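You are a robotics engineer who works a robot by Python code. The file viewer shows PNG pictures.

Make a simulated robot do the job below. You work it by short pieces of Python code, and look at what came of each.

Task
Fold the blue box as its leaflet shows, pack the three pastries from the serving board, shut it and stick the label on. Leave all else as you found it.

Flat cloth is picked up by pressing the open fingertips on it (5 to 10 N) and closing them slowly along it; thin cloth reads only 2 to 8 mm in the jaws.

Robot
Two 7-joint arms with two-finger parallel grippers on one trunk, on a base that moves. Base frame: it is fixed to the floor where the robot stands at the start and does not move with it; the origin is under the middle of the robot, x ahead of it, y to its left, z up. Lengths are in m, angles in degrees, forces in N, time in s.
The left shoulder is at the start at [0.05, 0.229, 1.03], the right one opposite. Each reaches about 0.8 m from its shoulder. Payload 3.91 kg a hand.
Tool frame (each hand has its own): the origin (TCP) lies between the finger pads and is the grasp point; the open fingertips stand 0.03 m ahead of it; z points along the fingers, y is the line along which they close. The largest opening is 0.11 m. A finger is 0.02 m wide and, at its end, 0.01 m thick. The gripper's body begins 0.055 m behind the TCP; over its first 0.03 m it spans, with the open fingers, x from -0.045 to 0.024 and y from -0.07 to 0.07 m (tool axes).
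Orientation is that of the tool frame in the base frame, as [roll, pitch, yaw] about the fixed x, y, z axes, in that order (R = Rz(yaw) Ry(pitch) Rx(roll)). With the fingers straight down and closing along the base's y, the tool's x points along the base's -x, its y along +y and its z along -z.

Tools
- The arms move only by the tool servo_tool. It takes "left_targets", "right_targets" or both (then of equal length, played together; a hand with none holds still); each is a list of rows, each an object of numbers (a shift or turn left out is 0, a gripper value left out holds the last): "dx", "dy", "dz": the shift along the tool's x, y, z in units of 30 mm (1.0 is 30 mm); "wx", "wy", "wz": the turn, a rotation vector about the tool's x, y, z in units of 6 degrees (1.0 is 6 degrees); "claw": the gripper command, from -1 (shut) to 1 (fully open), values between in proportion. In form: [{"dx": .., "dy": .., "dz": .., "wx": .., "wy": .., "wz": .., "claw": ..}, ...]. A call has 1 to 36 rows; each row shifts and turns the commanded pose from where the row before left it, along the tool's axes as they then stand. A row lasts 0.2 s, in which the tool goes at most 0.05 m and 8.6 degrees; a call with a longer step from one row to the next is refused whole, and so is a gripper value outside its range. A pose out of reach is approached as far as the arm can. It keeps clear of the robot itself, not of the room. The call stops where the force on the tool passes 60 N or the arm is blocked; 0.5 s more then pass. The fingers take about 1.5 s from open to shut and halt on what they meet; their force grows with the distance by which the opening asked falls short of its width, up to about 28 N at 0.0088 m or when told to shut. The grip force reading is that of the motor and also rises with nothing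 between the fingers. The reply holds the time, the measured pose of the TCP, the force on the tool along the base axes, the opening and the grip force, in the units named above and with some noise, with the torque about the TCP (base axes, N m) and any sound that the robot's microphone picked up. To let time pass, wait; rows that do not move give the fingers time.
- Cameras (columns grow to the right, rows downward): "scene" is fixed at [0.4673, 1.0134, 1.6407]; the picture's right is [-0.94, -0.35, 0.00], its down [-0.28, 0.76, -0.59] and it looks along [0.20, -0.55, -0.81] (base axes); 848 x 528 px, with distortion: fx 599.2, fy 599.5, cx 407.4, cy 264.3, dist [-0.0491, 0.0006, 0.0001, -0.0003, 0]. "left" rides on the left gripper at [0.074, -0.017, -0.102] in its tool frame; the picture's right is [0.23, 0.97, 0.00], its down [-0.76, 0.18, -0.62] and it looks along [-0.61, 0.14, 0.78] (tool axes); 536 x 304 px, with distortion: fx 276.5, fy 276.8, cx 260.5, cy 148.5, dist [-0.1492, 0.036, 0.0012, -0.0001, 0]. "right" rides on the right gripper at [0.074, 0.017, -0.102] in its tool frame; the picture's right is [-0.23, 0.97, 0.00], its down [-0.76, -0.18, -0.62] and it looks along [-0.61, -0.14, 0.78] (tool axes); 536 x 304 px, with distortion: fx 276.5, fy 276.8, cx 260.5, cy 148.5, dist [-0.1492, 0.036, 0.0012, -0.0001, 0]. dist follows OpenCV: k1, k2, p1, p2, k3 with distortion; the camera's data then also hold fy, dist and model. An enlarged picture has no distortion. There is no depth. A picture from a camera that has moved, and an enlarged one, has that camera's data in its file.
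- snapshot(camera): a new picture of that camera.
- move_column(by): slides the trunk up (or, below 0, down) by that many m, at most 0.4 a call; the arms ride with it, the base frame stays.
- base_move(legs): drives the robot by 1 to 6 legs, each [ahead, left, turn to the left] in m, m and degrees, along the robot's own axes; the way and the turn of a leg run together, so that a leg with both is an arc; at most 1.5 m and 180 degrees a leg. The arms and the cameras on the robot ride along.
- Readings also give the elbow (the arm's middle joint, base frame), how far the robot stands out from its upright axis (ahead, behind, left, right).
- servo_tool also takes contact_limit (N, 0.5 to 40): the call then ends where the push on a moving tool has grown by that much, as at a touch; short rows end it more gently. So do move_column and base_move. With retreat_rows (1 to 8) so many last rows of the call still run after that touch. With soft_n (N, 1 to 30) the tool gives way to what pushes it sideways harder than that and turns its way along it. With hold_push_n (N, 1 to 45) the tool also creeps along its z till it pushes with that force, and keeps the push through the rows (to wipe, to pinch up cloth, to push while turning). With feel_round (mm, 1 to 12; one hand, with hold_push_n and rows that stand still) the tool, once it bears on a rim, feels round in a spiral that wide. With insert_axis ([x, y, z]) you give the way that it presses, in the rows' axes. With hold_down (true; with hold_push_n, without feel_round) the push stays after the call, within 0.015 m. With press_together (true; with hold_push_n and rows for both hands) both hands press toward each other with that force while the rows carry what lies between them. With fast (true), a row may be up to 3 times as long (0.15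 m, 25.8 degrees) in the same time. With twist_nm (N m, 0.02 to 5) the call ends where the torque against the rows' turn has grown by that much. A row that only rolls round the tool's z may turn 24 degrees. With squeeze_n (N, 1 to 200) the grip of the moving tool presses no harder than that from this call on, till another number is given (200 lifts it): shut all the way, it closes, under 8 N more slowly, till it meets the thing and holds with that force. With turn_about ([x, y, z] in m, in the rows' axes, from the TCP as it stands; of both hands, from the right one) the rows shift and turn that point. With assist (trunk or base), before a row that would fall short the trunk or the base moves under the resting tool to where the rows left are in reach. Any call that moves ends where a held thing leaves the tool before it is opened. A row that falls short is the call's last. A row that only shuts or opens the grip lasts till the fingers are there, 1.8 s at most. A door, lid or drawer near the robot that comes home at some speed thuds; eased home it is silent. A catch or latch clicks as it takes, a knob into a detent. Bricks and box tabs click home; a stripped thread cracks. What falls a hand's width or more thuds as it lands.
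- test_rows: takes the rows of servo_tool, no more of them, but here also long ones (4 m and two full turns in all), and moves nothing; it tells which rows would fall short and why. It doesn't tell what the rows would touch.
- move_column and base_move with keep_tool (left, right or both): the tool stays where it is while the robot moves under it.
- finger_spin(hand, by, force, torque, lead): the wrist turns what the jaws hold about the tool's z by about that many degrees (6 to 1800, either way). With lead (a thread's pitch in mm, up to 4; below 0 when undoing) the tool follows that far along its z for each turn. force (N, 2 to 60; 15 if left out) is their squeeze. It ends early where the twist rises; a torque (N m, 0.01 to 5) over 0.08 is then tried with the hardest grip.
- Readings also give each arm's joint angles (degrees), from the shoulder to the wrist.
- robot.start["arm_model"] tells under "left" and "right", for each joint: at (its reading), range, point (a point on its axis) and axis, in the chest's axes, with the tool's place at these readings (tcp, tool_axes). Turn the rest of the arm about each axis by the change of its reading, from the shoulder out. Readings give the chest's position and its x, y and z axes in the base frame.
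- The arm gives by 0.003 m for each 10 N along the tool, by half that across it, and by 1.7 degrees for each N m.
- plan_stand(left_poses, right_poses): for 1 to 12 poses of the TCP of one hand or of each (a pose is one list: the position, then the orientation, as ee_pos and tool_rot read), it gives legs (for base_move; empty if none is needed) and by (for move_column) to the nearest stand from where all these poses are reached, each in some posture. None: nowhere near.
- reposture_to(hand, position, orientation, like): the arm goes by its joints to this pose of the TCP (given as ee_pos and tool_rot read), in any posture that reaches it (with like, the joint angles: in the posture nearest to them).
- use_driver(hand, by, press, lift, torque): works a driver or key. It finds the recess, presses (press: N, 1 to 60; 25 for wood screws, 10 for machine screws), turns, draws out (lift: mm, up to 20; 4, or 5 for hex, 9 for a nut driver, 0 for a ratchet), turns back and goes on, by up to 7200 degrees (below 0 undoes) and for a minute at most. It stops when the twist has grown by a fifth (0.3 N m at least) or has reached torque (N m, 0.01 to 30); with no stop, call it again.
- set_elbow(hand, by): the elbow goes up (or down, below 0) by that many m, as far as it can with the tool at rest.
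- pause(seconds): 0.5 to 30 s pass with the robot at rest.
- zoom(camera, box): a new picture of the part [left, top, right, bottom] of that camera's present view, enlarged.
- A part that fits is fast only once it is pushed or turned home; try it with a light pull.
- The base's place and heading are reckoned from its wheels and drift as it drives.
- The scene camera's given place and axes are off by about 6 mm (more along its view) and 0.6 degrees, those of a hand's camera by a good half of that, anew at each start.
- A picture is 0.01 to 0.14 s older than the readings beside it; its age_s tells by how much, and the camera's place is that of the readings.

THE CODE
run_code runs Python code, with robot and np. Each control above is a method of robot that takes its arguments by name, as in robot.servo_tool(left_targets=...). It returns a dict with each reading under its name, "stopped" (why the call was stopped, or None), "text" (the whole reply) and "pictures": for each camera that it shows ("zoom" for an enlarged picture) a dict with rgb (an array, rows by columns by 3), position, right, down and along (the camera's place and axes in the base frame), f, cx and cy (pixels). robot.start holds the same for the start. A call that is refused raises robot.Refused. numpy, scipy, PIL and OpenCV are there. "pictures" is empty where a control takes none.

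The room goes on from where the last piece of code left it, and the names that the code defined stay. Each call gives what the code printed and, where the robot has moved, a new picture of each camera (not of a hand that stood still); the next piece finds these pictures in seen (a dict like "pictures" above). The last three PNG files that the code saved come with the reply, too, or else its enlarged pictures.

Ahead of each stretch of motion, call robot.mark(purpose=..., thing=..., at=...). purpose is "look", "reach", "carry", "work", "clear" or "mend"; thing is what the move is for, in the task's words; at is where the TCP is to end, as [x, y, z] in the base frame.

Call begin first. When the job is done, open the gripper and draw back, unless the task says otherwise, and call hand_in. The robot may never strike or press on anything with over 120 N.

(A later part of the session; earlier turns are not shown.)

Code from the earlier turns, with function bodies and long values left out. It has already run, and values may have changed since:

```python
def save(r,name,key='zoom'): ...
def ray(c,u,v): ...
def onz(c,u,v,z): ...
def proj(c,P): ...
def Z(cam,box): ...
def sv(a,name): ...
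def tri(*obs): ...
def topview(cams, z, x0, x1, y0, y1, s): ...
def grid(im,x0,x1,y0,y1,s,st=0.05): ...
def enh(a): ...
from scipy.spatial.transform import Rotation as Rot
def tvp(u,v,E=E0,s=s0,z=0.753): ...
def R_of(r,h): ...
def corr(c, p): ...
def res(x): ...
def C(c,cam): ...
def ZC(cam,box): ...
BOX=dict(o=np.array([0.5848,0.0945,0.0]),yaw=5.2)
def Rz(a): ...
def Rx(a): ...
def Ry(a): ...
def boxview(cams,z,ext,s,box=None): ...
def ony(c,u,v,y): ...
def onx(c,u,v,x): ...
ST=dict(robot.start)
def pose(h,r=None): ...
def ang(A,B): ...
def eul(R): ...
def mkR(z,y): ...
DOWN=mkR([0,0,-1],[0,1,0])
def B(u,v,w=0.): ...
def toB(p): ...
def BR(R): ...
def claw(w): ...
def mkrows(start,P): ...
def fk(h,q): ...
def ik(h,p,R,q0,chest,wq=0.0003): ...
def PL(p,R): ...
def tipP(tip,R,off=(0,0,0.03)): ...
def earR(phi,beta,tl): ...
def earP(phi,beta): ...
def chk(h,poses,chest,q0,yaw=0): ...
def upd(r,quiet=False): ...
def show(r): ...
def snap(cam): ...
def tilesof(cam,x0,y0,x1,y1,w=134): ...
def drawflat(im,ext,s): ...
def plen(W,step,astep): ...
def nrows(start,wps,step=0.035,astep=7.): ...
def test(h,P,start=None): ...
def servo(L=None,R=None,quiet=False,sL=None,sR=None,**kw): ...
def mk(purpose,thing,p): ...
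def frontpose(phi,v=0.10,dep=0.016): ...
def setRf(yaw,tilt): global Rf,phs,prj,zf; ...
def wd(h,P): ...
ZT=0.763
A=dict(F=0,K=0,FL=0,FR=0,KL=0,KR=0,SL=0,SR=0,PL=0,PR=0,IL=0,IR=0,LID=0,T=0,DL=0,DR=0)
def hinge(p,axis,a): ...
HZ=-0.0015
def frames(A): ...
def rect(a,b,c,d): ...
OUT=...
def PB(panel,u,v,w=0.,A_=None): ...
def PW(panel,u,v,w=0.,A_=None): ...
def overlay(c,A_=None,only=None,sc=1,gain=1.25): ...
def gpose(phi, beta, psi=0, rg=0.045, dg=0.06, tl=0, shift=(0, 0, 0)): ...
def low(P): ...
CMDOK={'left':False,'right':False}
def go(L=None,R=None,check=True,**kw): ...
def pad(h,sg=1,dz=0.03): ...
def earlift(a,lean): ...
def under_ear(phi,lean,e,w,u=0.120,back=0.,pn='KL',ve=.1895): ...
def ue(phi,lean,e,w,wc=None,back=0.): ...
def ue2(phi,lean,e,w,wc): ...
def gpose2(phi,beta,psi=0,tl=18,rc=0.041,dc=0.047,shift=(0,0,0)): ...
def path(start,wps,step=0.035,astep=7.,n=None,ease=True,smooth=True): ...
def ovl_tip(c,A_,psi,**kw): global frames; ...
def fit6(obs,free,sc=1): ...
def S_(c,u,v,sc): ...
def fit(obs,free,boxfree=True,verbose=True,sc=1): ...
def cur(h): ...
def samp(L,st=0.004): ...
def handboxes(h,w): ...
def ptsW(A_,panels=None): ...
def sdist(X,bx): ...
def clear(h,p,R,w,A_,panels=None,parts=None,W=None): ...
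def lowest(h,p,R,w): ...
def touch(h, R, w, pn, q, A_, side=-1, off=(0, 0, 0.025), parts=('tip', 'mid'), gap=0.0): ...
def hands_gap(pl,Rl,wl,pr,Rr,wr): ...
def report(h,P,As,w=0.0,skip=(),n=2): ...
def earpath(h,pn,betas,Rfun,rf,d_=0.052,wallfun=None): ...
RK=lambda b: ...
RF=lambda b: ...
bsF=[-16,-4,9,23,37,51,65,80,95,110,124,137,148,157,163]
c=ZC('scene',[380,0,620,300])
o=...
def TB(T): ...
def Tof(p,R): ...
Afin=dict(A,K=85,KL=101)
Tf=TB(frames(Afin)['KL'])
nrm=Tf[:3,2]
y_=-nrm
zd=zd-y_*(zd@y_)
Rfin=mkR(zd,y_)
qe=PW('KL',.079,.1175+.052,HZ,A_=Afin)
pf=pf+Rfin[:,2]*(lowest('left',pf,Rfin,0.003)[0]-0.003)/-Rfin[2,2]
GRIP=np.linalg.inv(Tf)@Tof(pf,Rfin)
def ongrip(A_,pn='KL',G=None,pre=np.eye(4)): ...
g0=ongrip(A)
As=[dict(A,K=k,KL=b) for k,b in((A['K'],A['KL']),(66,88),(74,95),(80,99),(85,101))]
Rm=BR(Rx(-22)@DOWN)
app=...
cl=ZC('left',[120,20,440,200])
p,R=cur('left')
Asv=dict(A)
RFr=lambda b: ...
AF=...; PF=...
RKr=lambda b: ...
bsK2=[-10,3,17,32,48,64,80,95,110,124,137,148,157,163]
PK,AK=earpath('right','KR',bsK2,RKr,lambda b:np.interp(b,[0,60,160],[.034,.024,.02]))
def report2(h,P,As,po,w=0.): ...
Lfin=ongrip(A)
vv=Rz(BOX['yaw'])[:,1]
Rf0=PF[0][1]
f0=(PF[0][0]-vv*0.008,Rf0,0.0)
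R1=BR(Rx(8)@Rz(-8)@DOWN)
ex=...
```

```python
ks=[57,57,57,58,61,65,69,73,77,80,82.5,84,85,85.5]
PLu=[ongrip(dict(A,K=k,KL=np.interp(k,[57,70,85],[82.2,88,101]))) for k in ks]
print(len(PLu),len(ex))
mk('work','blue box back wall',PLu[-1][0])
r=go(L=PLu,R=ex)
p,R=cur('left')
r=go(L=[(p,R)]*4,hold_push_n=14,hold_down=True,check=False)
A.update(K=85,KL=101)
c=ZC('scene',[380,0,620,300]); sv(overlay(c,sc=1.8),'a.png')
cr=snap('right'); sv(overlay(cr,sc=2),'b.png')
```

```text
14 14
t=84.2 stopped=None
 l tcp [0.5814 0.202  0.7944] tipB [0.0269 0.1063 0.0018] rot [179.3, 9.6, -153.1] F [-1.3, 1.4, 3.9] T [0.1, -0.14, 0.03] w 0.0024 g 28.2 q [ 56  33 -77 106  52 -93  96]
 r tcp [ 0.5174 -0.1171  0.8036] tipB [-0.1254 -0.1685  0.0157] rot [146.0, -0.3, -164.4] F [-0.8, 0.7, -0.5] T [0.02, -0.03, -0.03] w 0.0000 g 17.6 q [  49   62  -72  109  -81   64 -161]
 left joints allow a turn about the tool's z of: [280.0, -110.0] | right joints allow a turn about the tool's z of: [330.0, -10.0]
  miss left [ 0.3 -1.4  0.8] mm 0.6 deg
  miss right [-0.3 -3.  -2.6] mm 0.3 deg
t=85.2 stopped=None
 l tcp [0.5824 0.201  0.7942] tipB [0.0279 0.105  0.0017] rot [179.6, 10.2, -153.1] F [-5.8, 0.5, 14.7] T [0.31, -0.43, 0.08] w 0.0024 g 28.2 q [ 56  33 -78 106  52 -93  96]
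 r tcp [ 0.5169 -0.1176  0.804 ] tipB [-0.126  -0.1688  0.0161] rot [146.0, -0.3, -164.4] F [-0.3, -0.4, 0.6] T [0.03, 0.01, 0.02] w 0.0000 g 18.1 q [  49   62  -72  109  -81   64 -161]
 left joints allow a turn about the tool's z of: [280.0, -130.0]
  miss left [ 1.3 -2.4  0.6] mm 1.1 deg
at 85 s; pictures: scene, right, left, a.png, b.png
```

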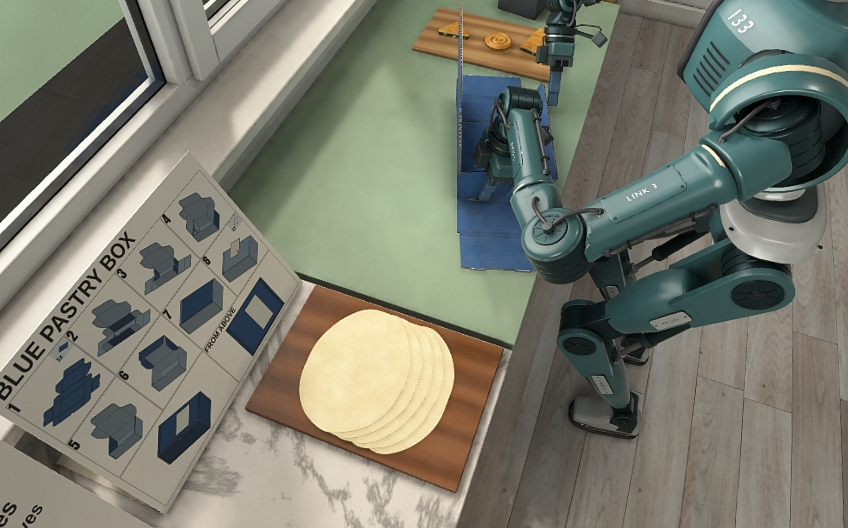

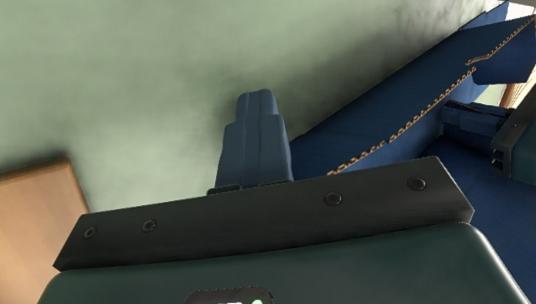

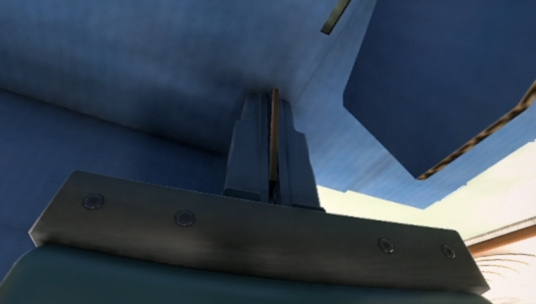

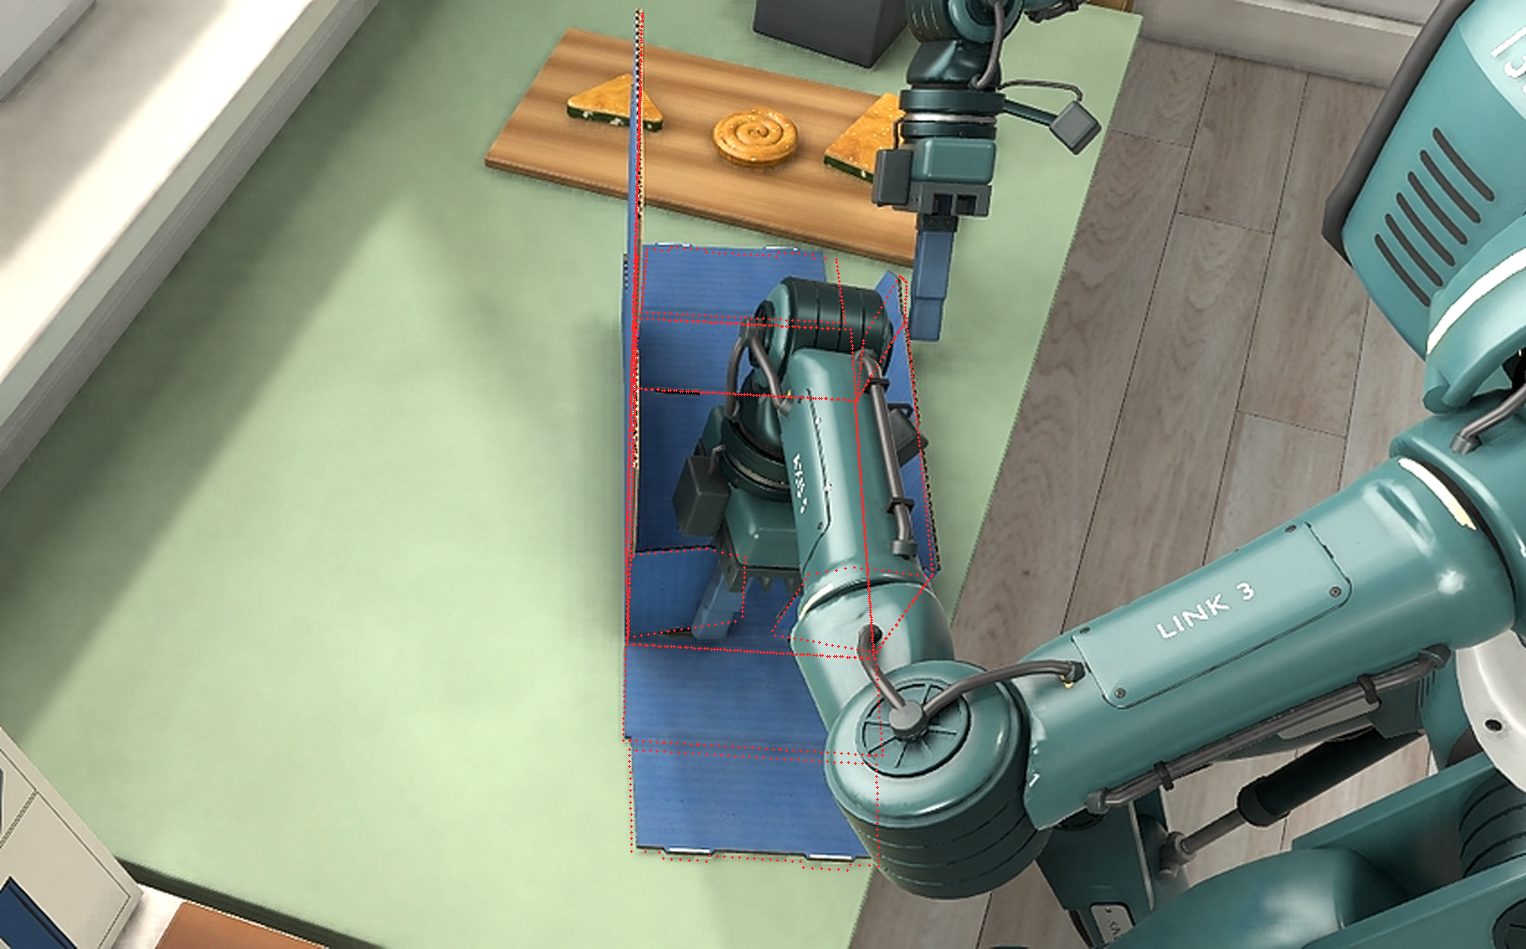

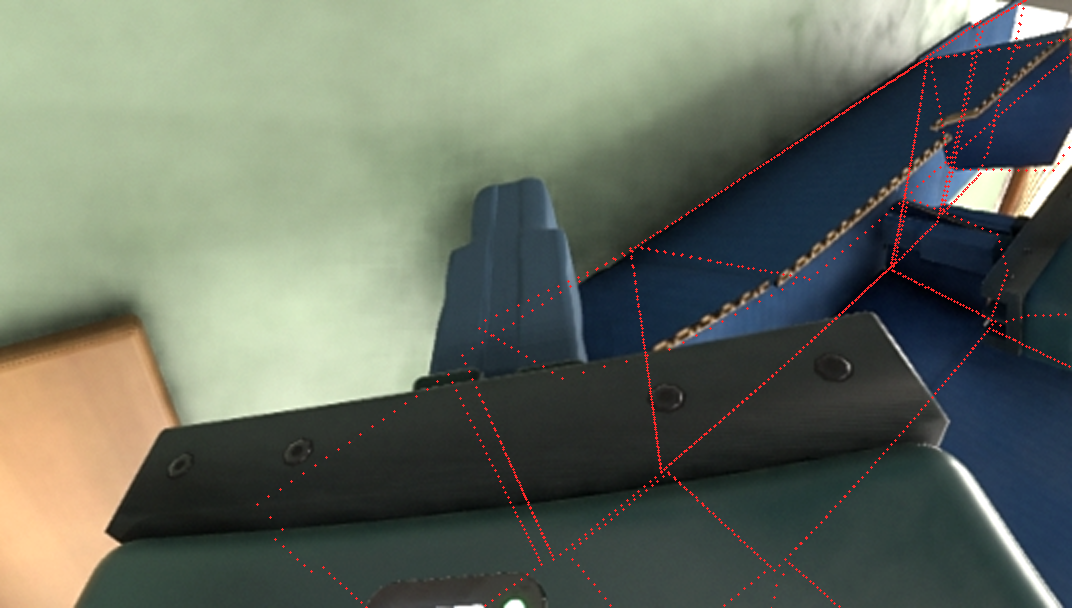

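```python
o=[S_(c,*p,1.8)+(pn,q) for p,pn,q in [((654,390),'base',(.057,-.1165,0)),((700,391),'base',(.025,-.1165,0)),((637,846),'IL',(.071,.279,0)),((625,736),'SL',(.078,.1975,0)),((824,254),'IR',(-.071,-.279,0)),((889,272),'FR',(-.136,-.19,HZ)),((639,10),'T',(.369,-.098,HZ)),((938,570),'F',(-.154,.118,HZ))]]
fit(o,['K','FR','F'])
vv=Rz(BOX['yaw'])[:,1]; uu_=Rz(BOX['yaw'])[:,0]
RFr=lambda b:BR(Rz(-np.interp(b,[0,90],[0,8]))@Rx(np.interp(b,[0,90,160],[34,30,28]))@DOWN)
PF,AF=earpath('right','FR',bsF,RFr,lambda b:np.interp(b,[0,60,160],[.036,.024,.02]),wallfun=lambda b:A['F']+np.interp(b,[-6,50,100,160],[0,3,1,-2]))
RKr=lambda b:BR(Rz(-np.interp(b,[0,90,160],[18,14,10]))@Rx(np.interp(b,[0,90,160],[46,34,28]))@Ry(-np.interp(b,[0,90,160],[0,2,10]))@DOWN)
FR0=A['FR']; A['FR']=83
PK,AK=earpath('right','KR',bsK2,RKr,lambda b:np.interp(b,[0,60,160],[.036,.026,.022]))
Rk0=PK[0][1]; k0=(PK[0][0]-vv*0.006,Rk0,0.0)
ret=path(PF[-1][:2],[PF[11],PF[9],(tipP(B(-0.012,-0.135,0.036),PF[6][1]),PF[6][1]),(tipP(B(0.03,-0.195,0.048),Rk0),Rk0),(tipP(B(0.09,-0.222,0.048),Rk0),Rk0),(tipP(B(0.114,-0.198,0.036),Rk0),Rk0),k0],step=.028)
report('right',ret,[dict(A,FR=150)]*2+[A]*(len(ret)-2)); print(); report('right',PK,AK)
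A['FR']=FR0
print(robot.test_rows(right_targets=mkrows(cur('right'),PF[1:]+ret))['text'])
print(robot.test_rows(right_targets=mkrows(cur('right'),PF[1::2]+ret+PK[1:]))['text'])
```

```text
box [0.5924 0.0928 0.    ] 16.81 {'K': 85.7, 'FR': -5.2, 'F': 70.1} res mm [ 0.6 -0.4  0.4  0.2 -0.4  0.6 -0.3  0.1 -0.6 -1.2  0.2 -0.6  0.   1.1  0.   0. ]
[-0.048 -0.078  0.027] FR/tip+ 1 base/tip- 23 F/tip- 24 | low 26 | hands 109
[-0.036 -0.101  0.032] FR/tip+ 23 base/tip- 27 SR/tip- 28 | low 30 | hands 131
[-0.023 -0.124  0.034] FR/tip+ -6 SR/tip- 30 base/tip- 31 | low 33 | hands 154
[-0.006 -0.144  0.038] FR/tip+ 7 SR/tip- 32 base/tip- 43 | low 35 | hands 177
[ 0.007 -0.167  0.042] FR/tip+ 33 SR/tip- 36 PR/tip- 42 | low 39 | hands 201
[ 0.021 -0.188  0.047] SR/tip- 40 PR/tip- 40 IR/tip- 41 | low 43 | hands 222
[ 0.043 -0.202  0.048] KR/tip+ 26 IR/tip- 41 PR/tip- 41 | low 44 | hands 238
[ 0.068 -0.213  0.048] KR/tip+ 18 IR/tip- 41 PR/tip- 43 | low 44 | hands 254
[ 0.093 -0.222  0.048] KR/tip+ 22 IR/tip- 42 PR/tip- 46 | low 43 | hands 267
[ 0.111 -0.204  0.038] KR/tip+ 23 DR/rail 36 SR/tip- 39 | low 34 | hands 255
[ 0.117 -0.179  0.031] DR/rail 14 KR/mid+ 19 SR/tip- 36 | low 27 | hands 233
[ 0.115 -0.167  0.028] DR/rail 5 KR/mid- 14 SR/tip- 33 | low 24 | hands 222

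[ 0.115 -0.161  0.028] DR/rail 0 KR/mid- 0 SR/tip- 33 | low 24 | hands 217
[ 0.097 -0.167  0.029] KR/mid+ 0 DR/rail 8 SR/tip- 24 | low 25 | hands 218
[ 0.079 -0.168  0.028] KR/mid+ 0 DR/rail 11 SR/tip- 22 | low 24 | hands 215
[ 0.064 -0.165  0.027] KR/tip+ 0 DR/rail 10 SR/tip- 20 | low 23 | hands 210
[ 0.052 -0.161  0.025] KR/tip+ 0 DR/rail 13 SR/tip- 18 | low 21 | hands 203
[ 0.04  -0.152  0.023] KR/tip+ 0 SR/tip- 17 DR/rail 23 | low 20 | hands 189
[ 0.031 -0.139  0.023] KR/tip+ 0 SR/tip- 17 base/tip+ 28 | low 20 | hands 172
[ 0.027 -0.123  0.023] KR/tip+ 0 SR/tip- 17 base/tip- 19 | low 20 | hands 153
[ 0.027 -0.11   0.022] KR/tip+ 0 base/tip- 16 SR/tip- 17 | low 19 | hands 136
[ 0.029 -0.098  0.021] KR/tip+ 0 base/tip- 16 SR/tip- 21 | low 19 | hands 122
[ 0.034 -0.087  0.02 ] KR/tip+ 0 base/tip- 15 FR/rail 19 | low 18 | hands 109
[ 0.039 -0.079  0.02 ] KR/tip+ 0 base/tip- 14 FR/rail 20 | low 17 | hands 100
[ 0.046 -0.073  0.019] KR/tip+ 0 base/tip- 13 DR/motor 15 | low 16 | hands 93
[ 0.051 -0.07   0.018] KR/tip+ 0 DR/motor 10 LID/motor 10 | low 15 | hands 90
right hand would fall short: row 23, 24 (row 23: joint 7 at its end (1 is at the shoulder); short by 0.003 m and 0.0 degrees; another posture of the arm reaches the last pose; with assist the robot looks for a place from which the rows are in reach)
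right hand would fall short: row 17 (row 17: joint 7 at its end (1 is at the shoulder); short by 0.029 m and 1.0 degrees; another posture of the arm reaches the last pose; with assist the robot looks for a place from which the rows are in reach)
at 85 s; pictures: scene
```

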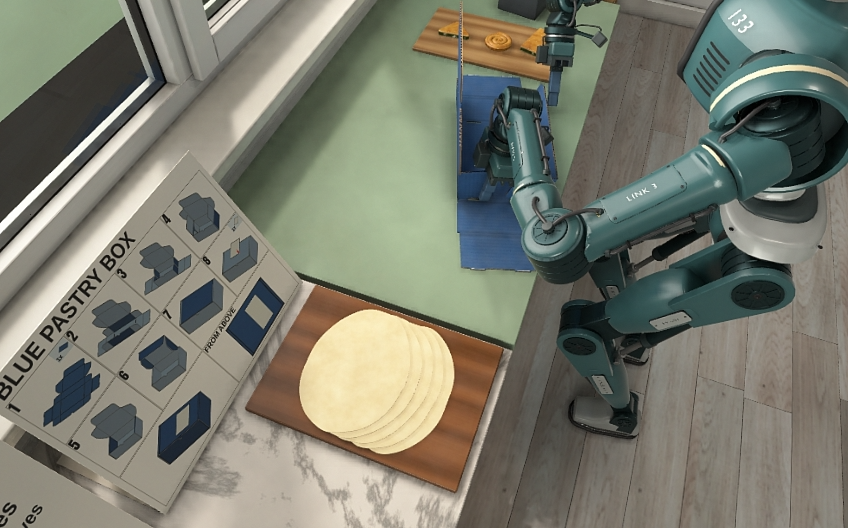

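```python
RKr=lambda b:BR(Rz(-np.interp(b,[0,90,160],[22,14,10]))@Rx(np.interp(b,[0,90,160],[46,34,28]))@Ry(-np.interp(b,[0,90,160],[0,2,10]))@DOWN)@Rz(np.interp(b,[0,50],[6,0]))
A['FR']=83
PK,AK=earpath('right','KR',bsK2,RKr,lambda b:np.interp(b,[0,60,160],[.036,.026,.022]))
Rk0=PK[0][1]; k0=(PK[0][0]-vv*0.009,Rk0,0.0); PK[1]=(PK[1][0]-vv*0.004,)+PK[1][1:]
ret=path(PF[-1][:2],[PF[11],PF[9],(tipP(B(-0.012,-0.135,0.036),PF[6][1]),PF[6][1]),(tipP(B(0.03,-0.192,0.046),Rk0),Rk0),(tipP(B(0.088,-0.216,0.046),Rk0),Rk0),(tipP(B(0.114,-0.196,0.036),Rk0),Rk0),k0],step=.028)
report('right',ret[6:]+PK[1:5],[A]*len(ret[6:])+AK[1:5])
P=PF[1:]+[PF[-1]]+ret
mk('work','blue box right front ear',PF[-1][0])
r=go(R=P)
c=ZC('scene',[400,20,600,200]); sv(overlay(c,sc=1.5),'a.png')
cr=snap('right'); sv(overlay(cr,sc=2),'b.png')
```

```text
[ 0.02  -0.186  0.045] PR/tip- 38 SR/tip- 38 IR/tip- 39 | low 41 | hands 219
[ 0.039 -0.197  0.046] KR/tip+ 28 IR/tip- 39 PR/tip- 39 | low 41 | hands 232
[ 0.063 -0.207  0.046] KR/tip+ 14 IR/tip- 39 PR/tip- 40 | low 41 | hands 246
[ 0.088 -0.216  0.046] KR/tip+ 14 IR/tip- 40 PR/tip- 42 | low 41 | hands 260
[ 0.109 -0.204  0.039] KR/tip+ 22 DR/rail 35 SR/tip- 39 | low 34 | hands 254
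[ 0.118 -0.181  0.031] DR/rail 16 KR/mid- 20 SR/tip- 37 | low 26 | hands 235
[ 0.119 -0.169  0.028] DR/rail 10 KR/mid- 16 SR/tip- 35 | low 23 | hands 226
[ 0.099 -0.171  0.029] KR/mid- 2 DR/rail 9 SR/tip- 25 | low 24 | hands 222
[ 0.079 -0.168  0.028] KR/mid+ -0 DR/rail 12 SR/tip- 21 | low 24 | hands 215
[ 0.064 -0.165  0.027] KR/tip+ 0 DR/rail 12 SR/tip- 20 | low 23 | hands 210
[ 0.052 -0.161  0.025] KR/tip+ 0 DR/rail 14 SR/tip- 18 | low 21 | hands 202
t=91.9 stopped=None
 l tcp [0.5825 0.2022 0.7931] tipB [0.0274 0.1087 0.0006] rot [179.6, 10.3, -153.1] F [-2.5, 1.3, 13.1] T [0.09, -0.39, 0.18] w 0.0024 g 28.1 q [ 56  33 -78 106  51 -93  96]
 r tcp [ 0.7517 -0.056   0.8098] tipB [ 0.1176 -0.1685  0.0259] rot [134.2, -4.4, 170.4] F [-1.0, -0.3, -0.9] T [0.0, 0.02, 0.0] w 0.0000 g 17.8 q [  60   27  -64   50  -72   66 -162]
 right joints allow a turn about the tool's z of: [350.0, -10.0]
  miss right [-1.4  0.4 -2.2] mm 0.2 deg
at 92 s; pictures: scene, right, a.png, b.png
```

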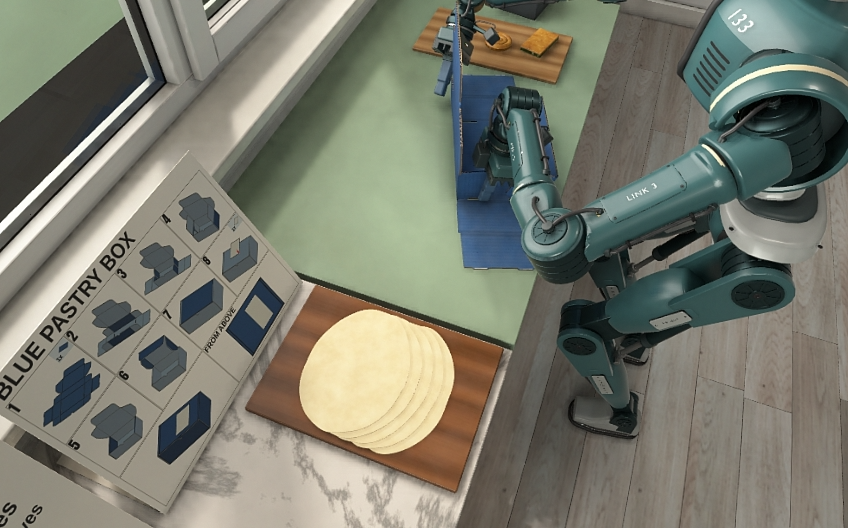

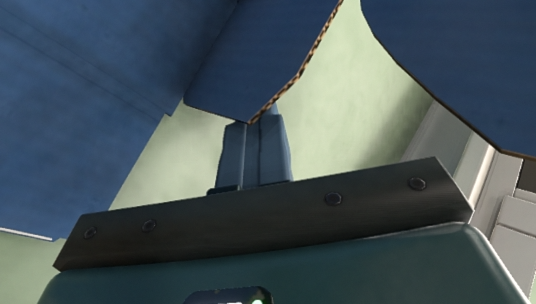

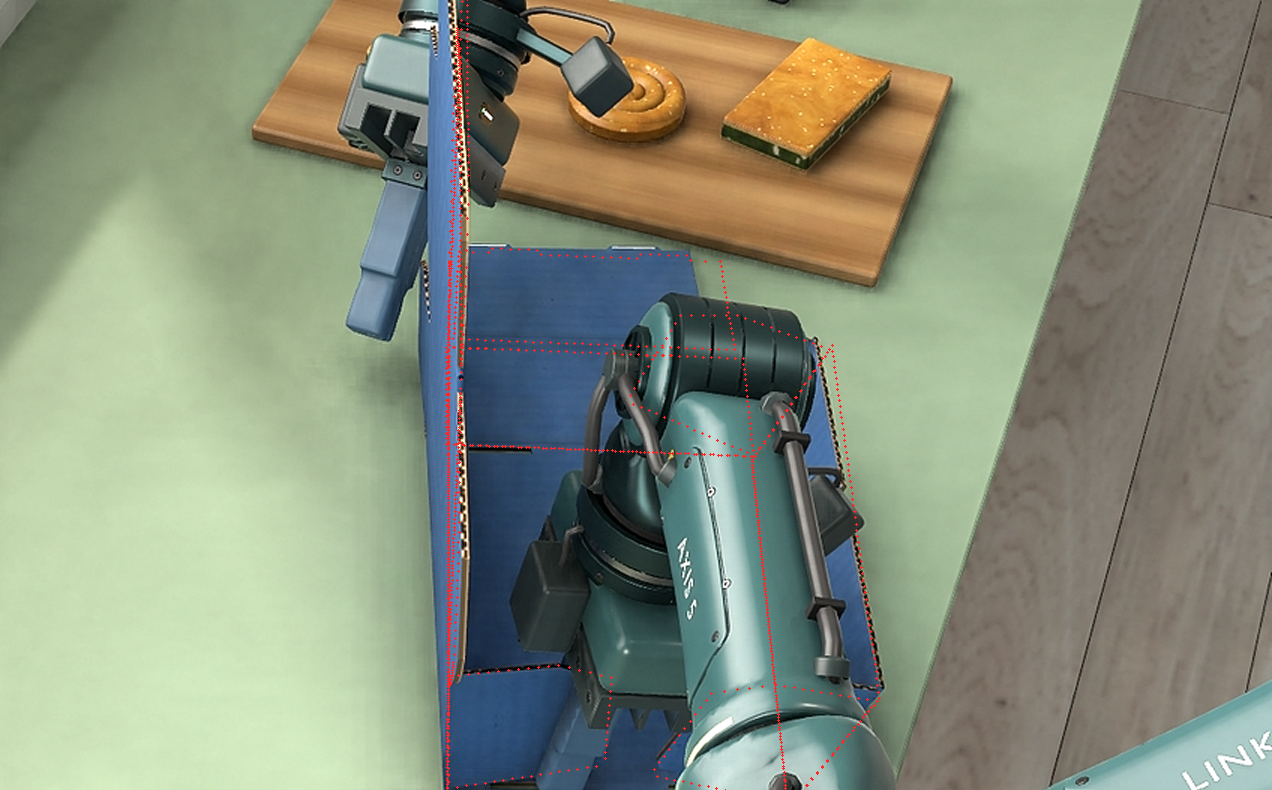

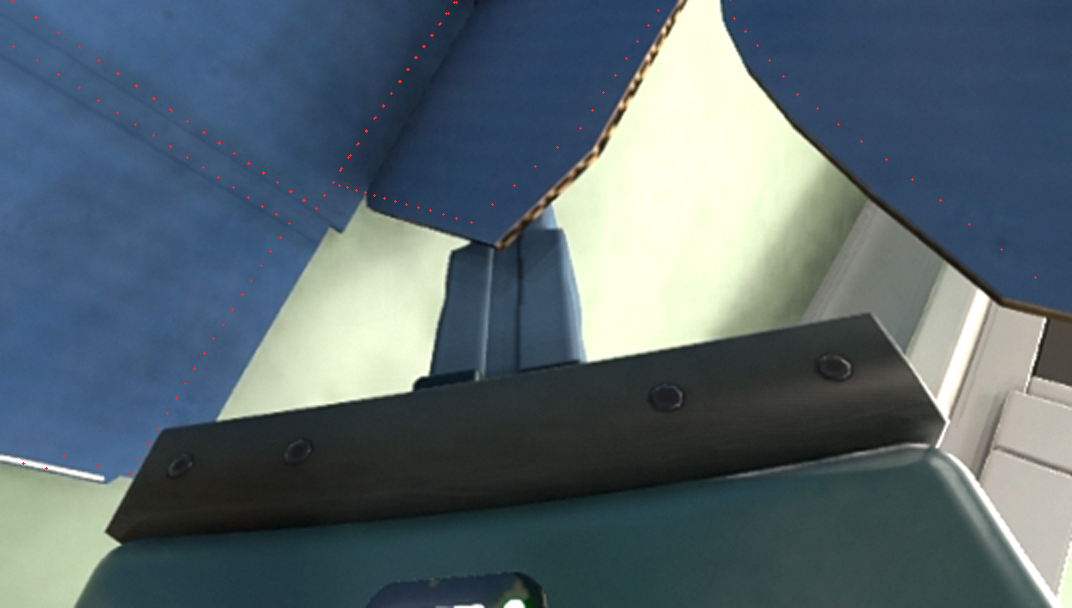

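```python
o=[S_(c,*p,1.5)+(pn,q) for p,pn,q in [((531,449),'base',(.025,-.1165,0)),((690,251),'IR',(-.071,-.279,0)),((818,339),'F',(-.154,-.118,HZ)),((884,686),'F',(-.154,.118,HZ)),((461,377),'LID',(.3045,.1095,HZ))]]
o+=[S_(cr,*p,2)+(pn,q) for p,pn,q in [((342,232),'SR',(.078,-.1975,0)),((499,246),'KR',(.136,-.19,HZ)),((598,152),'KR',(.1485,-.166,HZ)),((371,207),'KR',(.084,-.19,HZ)),((1001,301),'DR',(.22,-.1775,HZ))]]
fit(o,['K','KR','F'])
vv=Rz(BOX['yaw'])[:,1]; uu_=Rz(BOX['yaw'])[:,0]
PK,AK=earpath('right','KR',bsK2,RKr,lambda b:np.interp(b,[0,60,160],[.036,.026,.022]))
PK[1]=(PK[1][0]-vv*0.004,)+PK[1][1:]
P=PK[1:]+[PK[-1]]*2
mk('work','blue box right back ear',P[-1][0])
r=go(R=P)
c=ZC('scene',[400,20,600,200]); sv(overlay(c,dict(A,KR=163),sc=1.5),'a.png')
cr=snap('right'); sv(overlay(cr,dict(A,KR=163),sc=2),'b.png')
```

```text
box [0.5983 0.0915 0.    ] 18.94 {'K': 86.1, 'KR': 2.5, 'F': 66.9} res mm [ 0.3 -0.7  0.6  0.4 -0.1 -0.4 -0.   1.6  0.5  1.1  3.4  0.3  0.4  0.1  1.1  1.1 -1.1 -0.4  3.5  2.2]
t=94.9 stopped=None
 l tcp [0.5825 0.2023 0.7931] tipB [0.0262 0.1109 0.0006] rot [179.5, 10.1, -153.4] F [-3.0, 1.4, 14.4] T [0.08, -0.37, -0.02] w 0.0024 g 28.7 q [ 56  33 -77 106  52 -93  96]
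 r tcp [0.6656 0.0303 0.8045] tipB [ 0.0514 -0.067   0.0154] rot [151.6, 8.8, -175.9] F [-0.7, -1.2, -0.5] T [-0.05, 0.04, 0.0] w 0.0000 g 17.7 q [  62   30  -79   85  -99   58 -138]
 right joints allow a turn about the tool's z of: [340.0, -30.0]
  miss right [-0.4  2.9 -2.6] mm 0.1 deg
at 95 s; pictures: scene, right, a.png, b.png
```

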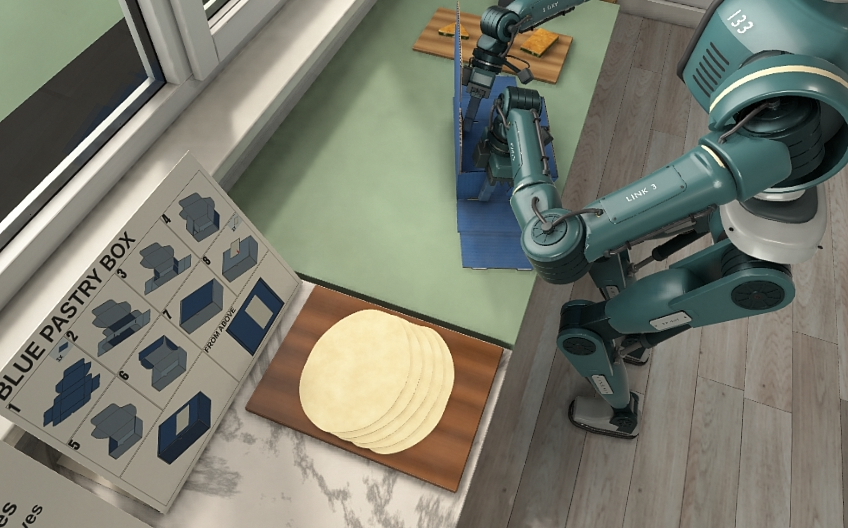

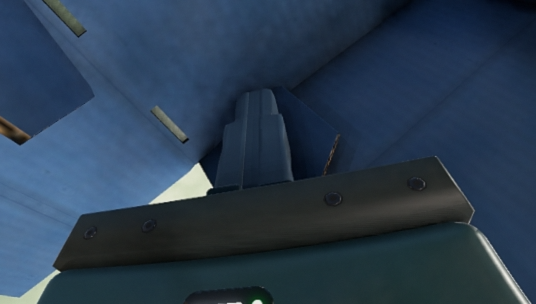

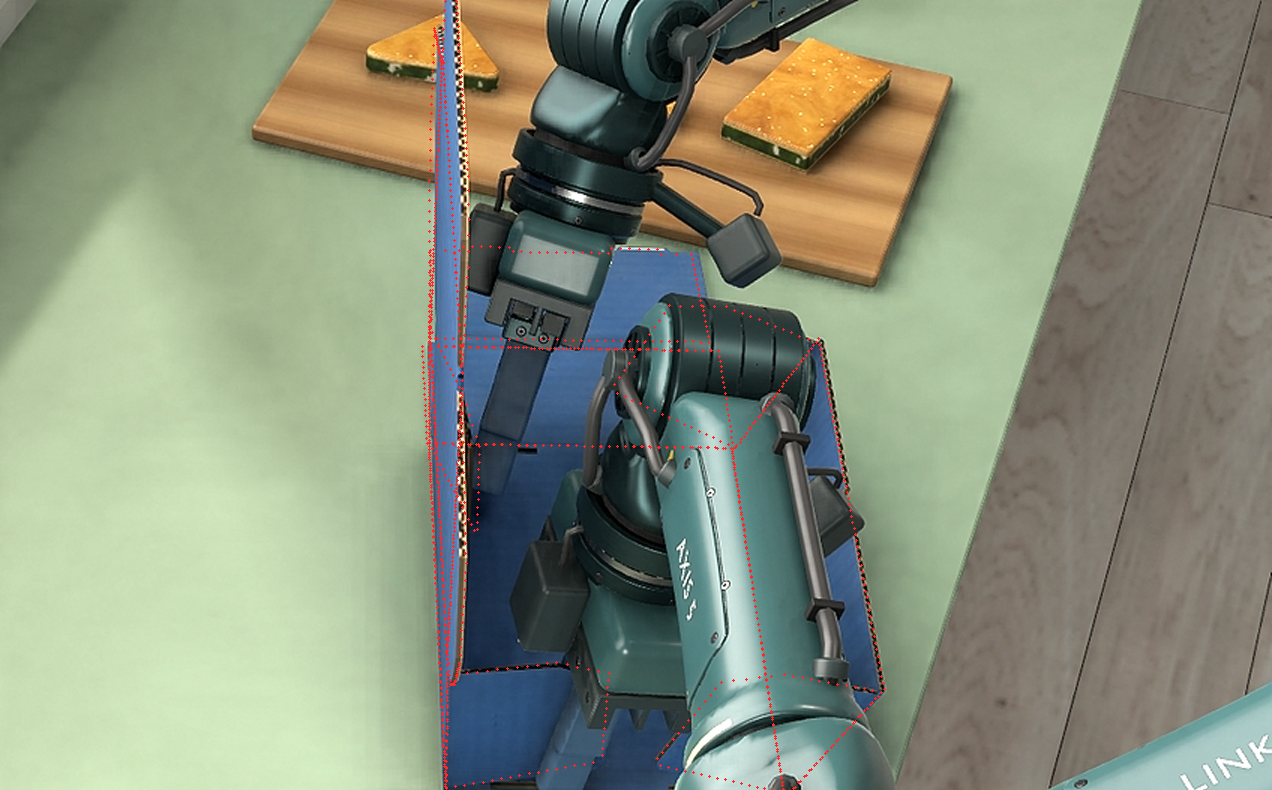

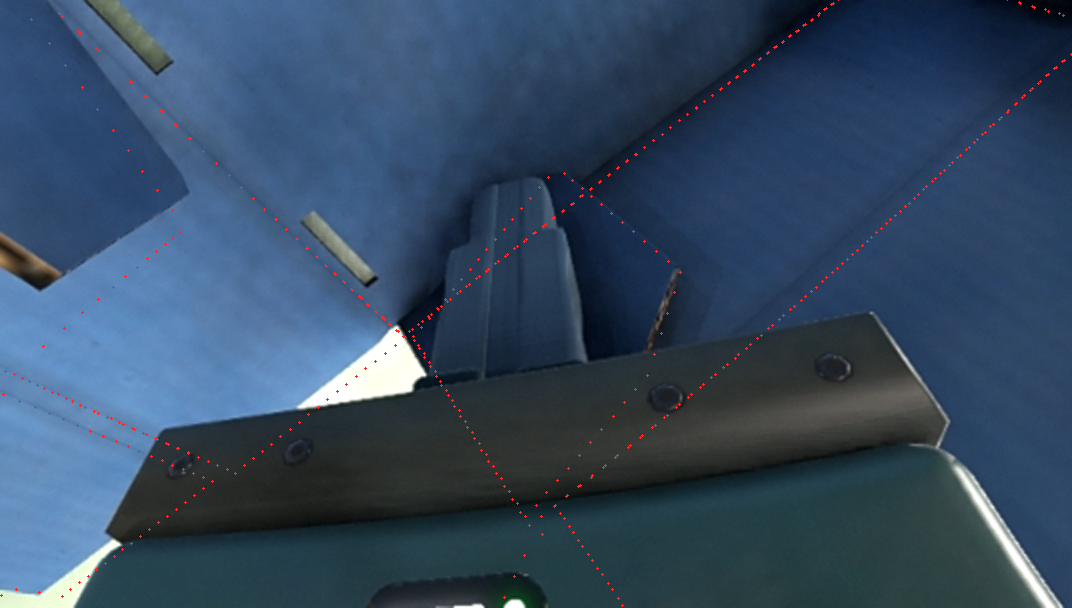

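```python
cl=snap('left'); A.update(KR=165,FR=88)
o=[S_(c,*p,1.5)+(pn,q) for p,pn,q in [((538,449),'base',(.025,-.1165,0)),((698,252),'IR',(-.071,-.279,0)),((822,340),'F',(-.154,-.118,HZ)),((884,686),'F',(-.154,.118,HZ)),((461,377),'LID',(.3045,.1095,HZ))]]
o+=[S_(cr,*p,2)+(pn,q) for p,pn,q in [((173,61),'base',(-.025,-.112,0)),((156,75),'base',(-.025,-.1165,0)),((314,210),'base',(.025,-.112,0)),((301,221),'base',(.025,-.1165,0)),((378,279),'base',(.057,-.112,0)),((367,288),'base',(.057,-.1165,0)),((189,191),'FR',(-.084,-.19,0)),((50,283),'FR',(-.136,-.19,HZ))]]
o+=[(cl,p,pn,q) for p,pn,q in [((343,105),'FL',(-.084,.19,0)),((419,178),'FL',(-.136,.19,HZ)),((325,33),'base',(-.025,.1142,0))]]
fit(o,['K','FR','FL','F'])
sv(overlay(cl,sc=2),'a.png'); sv(overlay(cr,sc=2),'b.png')
for k in('FR','FL'): print(k,[PB(k,-r_,np.sign(OUT[k][0][1])*v_,HZ).round(4) for r_,v_ in((.1485,.166),(.136,.19))])
```

```text
box [0.5949 0.0911 0.    ] 18.03 {'K': 85.6, 'FR': 86.1, 'FL': 82.4, 'F': 68.7} res mm [ 2.  -0.4  4.3  1.2  1.5  0.  -0.3  2.7  0.   0.7 -0.6 -0.5 -0.6 -0.7  0.5  0.9  0.4  0.8  1.2  0.9  0.9  1.   0.   0.2  0.9  1.1 -0.8 -0.7  1.2  0.4 -1.2
 -1.9]
FR [array([-0.0579, -0.1208,  0.0827]), array([-0.0311, -0.1224,  0.0797])]
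FL [array([-0.0582,  0.1239,  0.0826]), array([-0.0315,  0.1271,  0.0796])]
at 95 s; pictures: a.png, b.png
```

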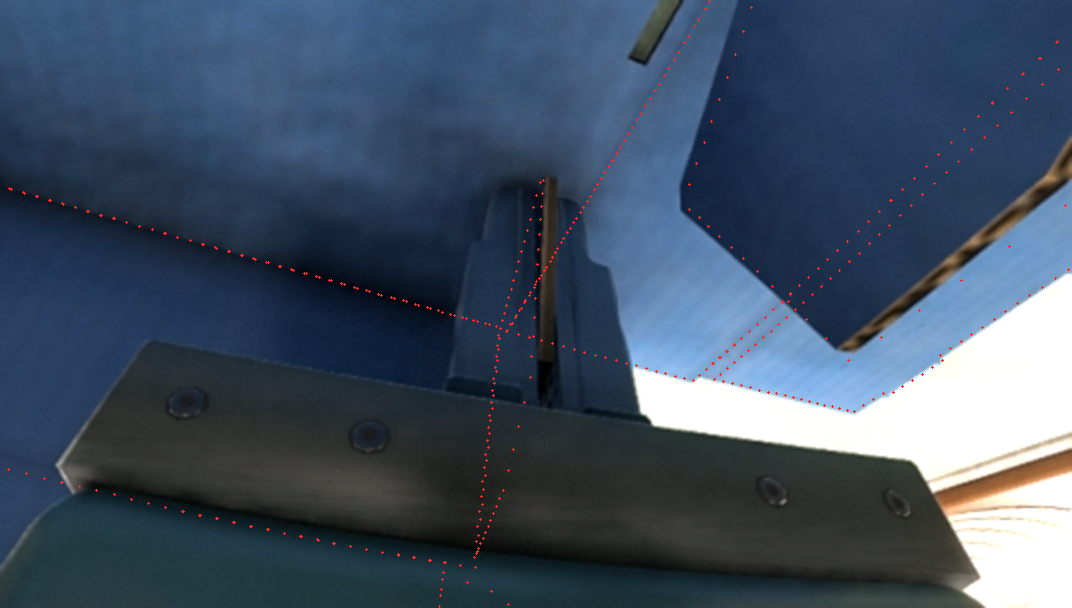

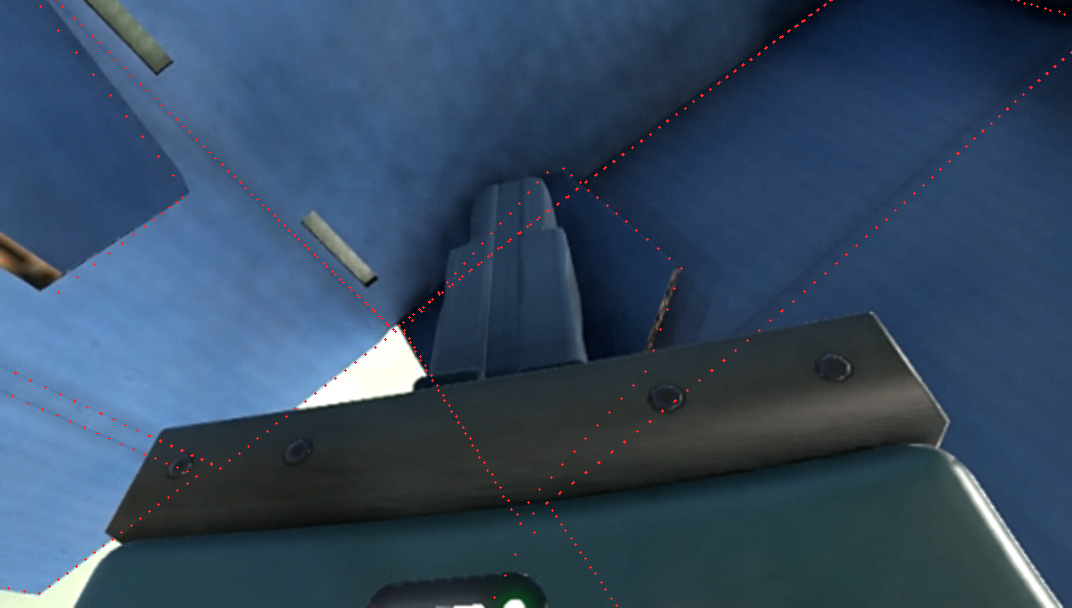

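```python
A['KR']=87
def RD(yaw,lean,s=-1): return BR(Rz(s*yaw)@Rx(-s*lean)@DOWN)
Rw_=RD(60,50); wait=(tipP(B(-0.112,-0.245,0.03),Rw_),Rw_,0.0)
Rm=RD(20,30); Rm2=RD(42,40)
PR=path(cur('right'),[PK[10],PK[8],(tipP(B(0.016,-0.128,0.05),PK[7][1]),PK[7][1]),(tipP(B(0.0,-0.16,0.088),Rm),Rm),(tipP(B(-0.07,-0.225,0.085),Rm2),Rm2),wait],step=.028)
report('right',PR,[dict(A,KR=150)]*2+[A]*(len(PR)-2))
p,R=pose('left'); piv=B(0,0.1205,-0.003); ax=Rz(BOX['yaw'])[:,0]
def tilted(a,p=p,R=R):
    Q=Rot.from_rotvec(-ax*np.radians(a)).as_matrix(); return (piv+Q@(p-piv),Q@R)
n=len(PR); print(n)
PLt=[tilted(a) for a in [0]*(n-3)+[1.5,4.5,8,11,13]]
print(toB(tilted(13)[0]+tilted(13)[1][:,2]*.03),(Rot.from_rotvec(-ax*np.radians(13)).as_matrix()@(B(0,-.279,0)-piv)+piv))
CMDOK['left']=False
mk('reach','blue box right side wall',wait[0])
r=go(L=PLt,R=PR)
c=ZC('scene',[420,30,600,160]); sv(c['rgb'],'a.png')
cr=snap('right')
```

```text
[ 0.045 -0.077  0.018] KR/tip+ -2 base/tip- 13 DR/motor 15 | low 16 | hands 103
[ 0.034 -0.101  0.021] base/tip- 15 KR/tip+ 17 SR/tip- 19 | low 18 | hands 131
[ 0.023 -0.12   0.034] KR/tip+ -6 FR/tip- 23 SR/tip- 29 | low 32 | hands 152
[ 0.013 -0.133  0.057] KR/tip+ 0 FR/tip- 24 DR/motor 40 | low 55 | hands 166
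[ 0.006 -0.148  0.08 ] KR/tip+ 26 FR/tip+ 32 DR/motor 51 | low 78 | hands 181
[-0.005 -0.168  0.088] FR/tip+ 40 KR/tip+ 49 DR/rail 67 | low 86 | hands 201
[-0.023 -0.188  0.088] FR/tip+ 54 KR/tip+ 71 SR/tip- 83 | low 86 | hands 221
[-0.042 -0.205  0.087] FR/tip+ 71 IR/tip- 82 PR/tip- 82 | low 85 | hands 241
[-0.063 -0.221  0.086] IR/tip- 80 PR/tip- 82 SR/tip- 83 | low 83 | hands 260
[-0.08  -0.231  0.08 ] IR/tip- 75 PR/tip- 80 SR/tip- 82 | low 77 | hands 274
[-0.095 -0.239  0.063] IR/tip- 61 PR/tip- 72 SR/tip- 73 | low 59 | hands 284
[-0.107 -0.244  0.041] IR/tip- 48 PR/tip+ 64 SR/tip+ 65 | low 36 | hands 286
[-0.112 -0.245  0.03 ] IR/tip- 46 PR/tip+ 60 SR/tip+ 62 | low 25 | hands 286
13
[0.0278 0.1117 0.0027] [ 0.6779 -0.1638  0.8528]
t=98.2 stopped=None
 l tcp [0.5796 0.209  0.7964] tipB [0.0272 0.1114 0.0044] rot [-167.9, 8.2, -151.5] F [-2.5, -0.5, 12.5] T [0.35, -0.13, -0.01] w 0.0024 g 28.0 q [ 51  41 -73 112  51 -80  95]
 r tcp [ 0.5481 -0.1931  0.8134] tipB [-0.1126 -0.2443  0.0311] rot [130.0, 0.1, 138.0] F [-0.6, 0.6, 0.1] T [0.03, -0.01, 0.01] w 0.0000 g 17.7 q [  36   83  -74  118  -86   13 -123]
 left joints allow a turn about the tool's z of: [290.0, -130.0] | right joints allow a turn about the tool's z of: [290.0, -50.0]
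  miss left [-0.5 -0.6  1.7] mm 0.5 deg
  miss right [-0.8  0.5  1.1] mm 0.1 deg
at 98 s; pictures: scene, right, left, a.png
```

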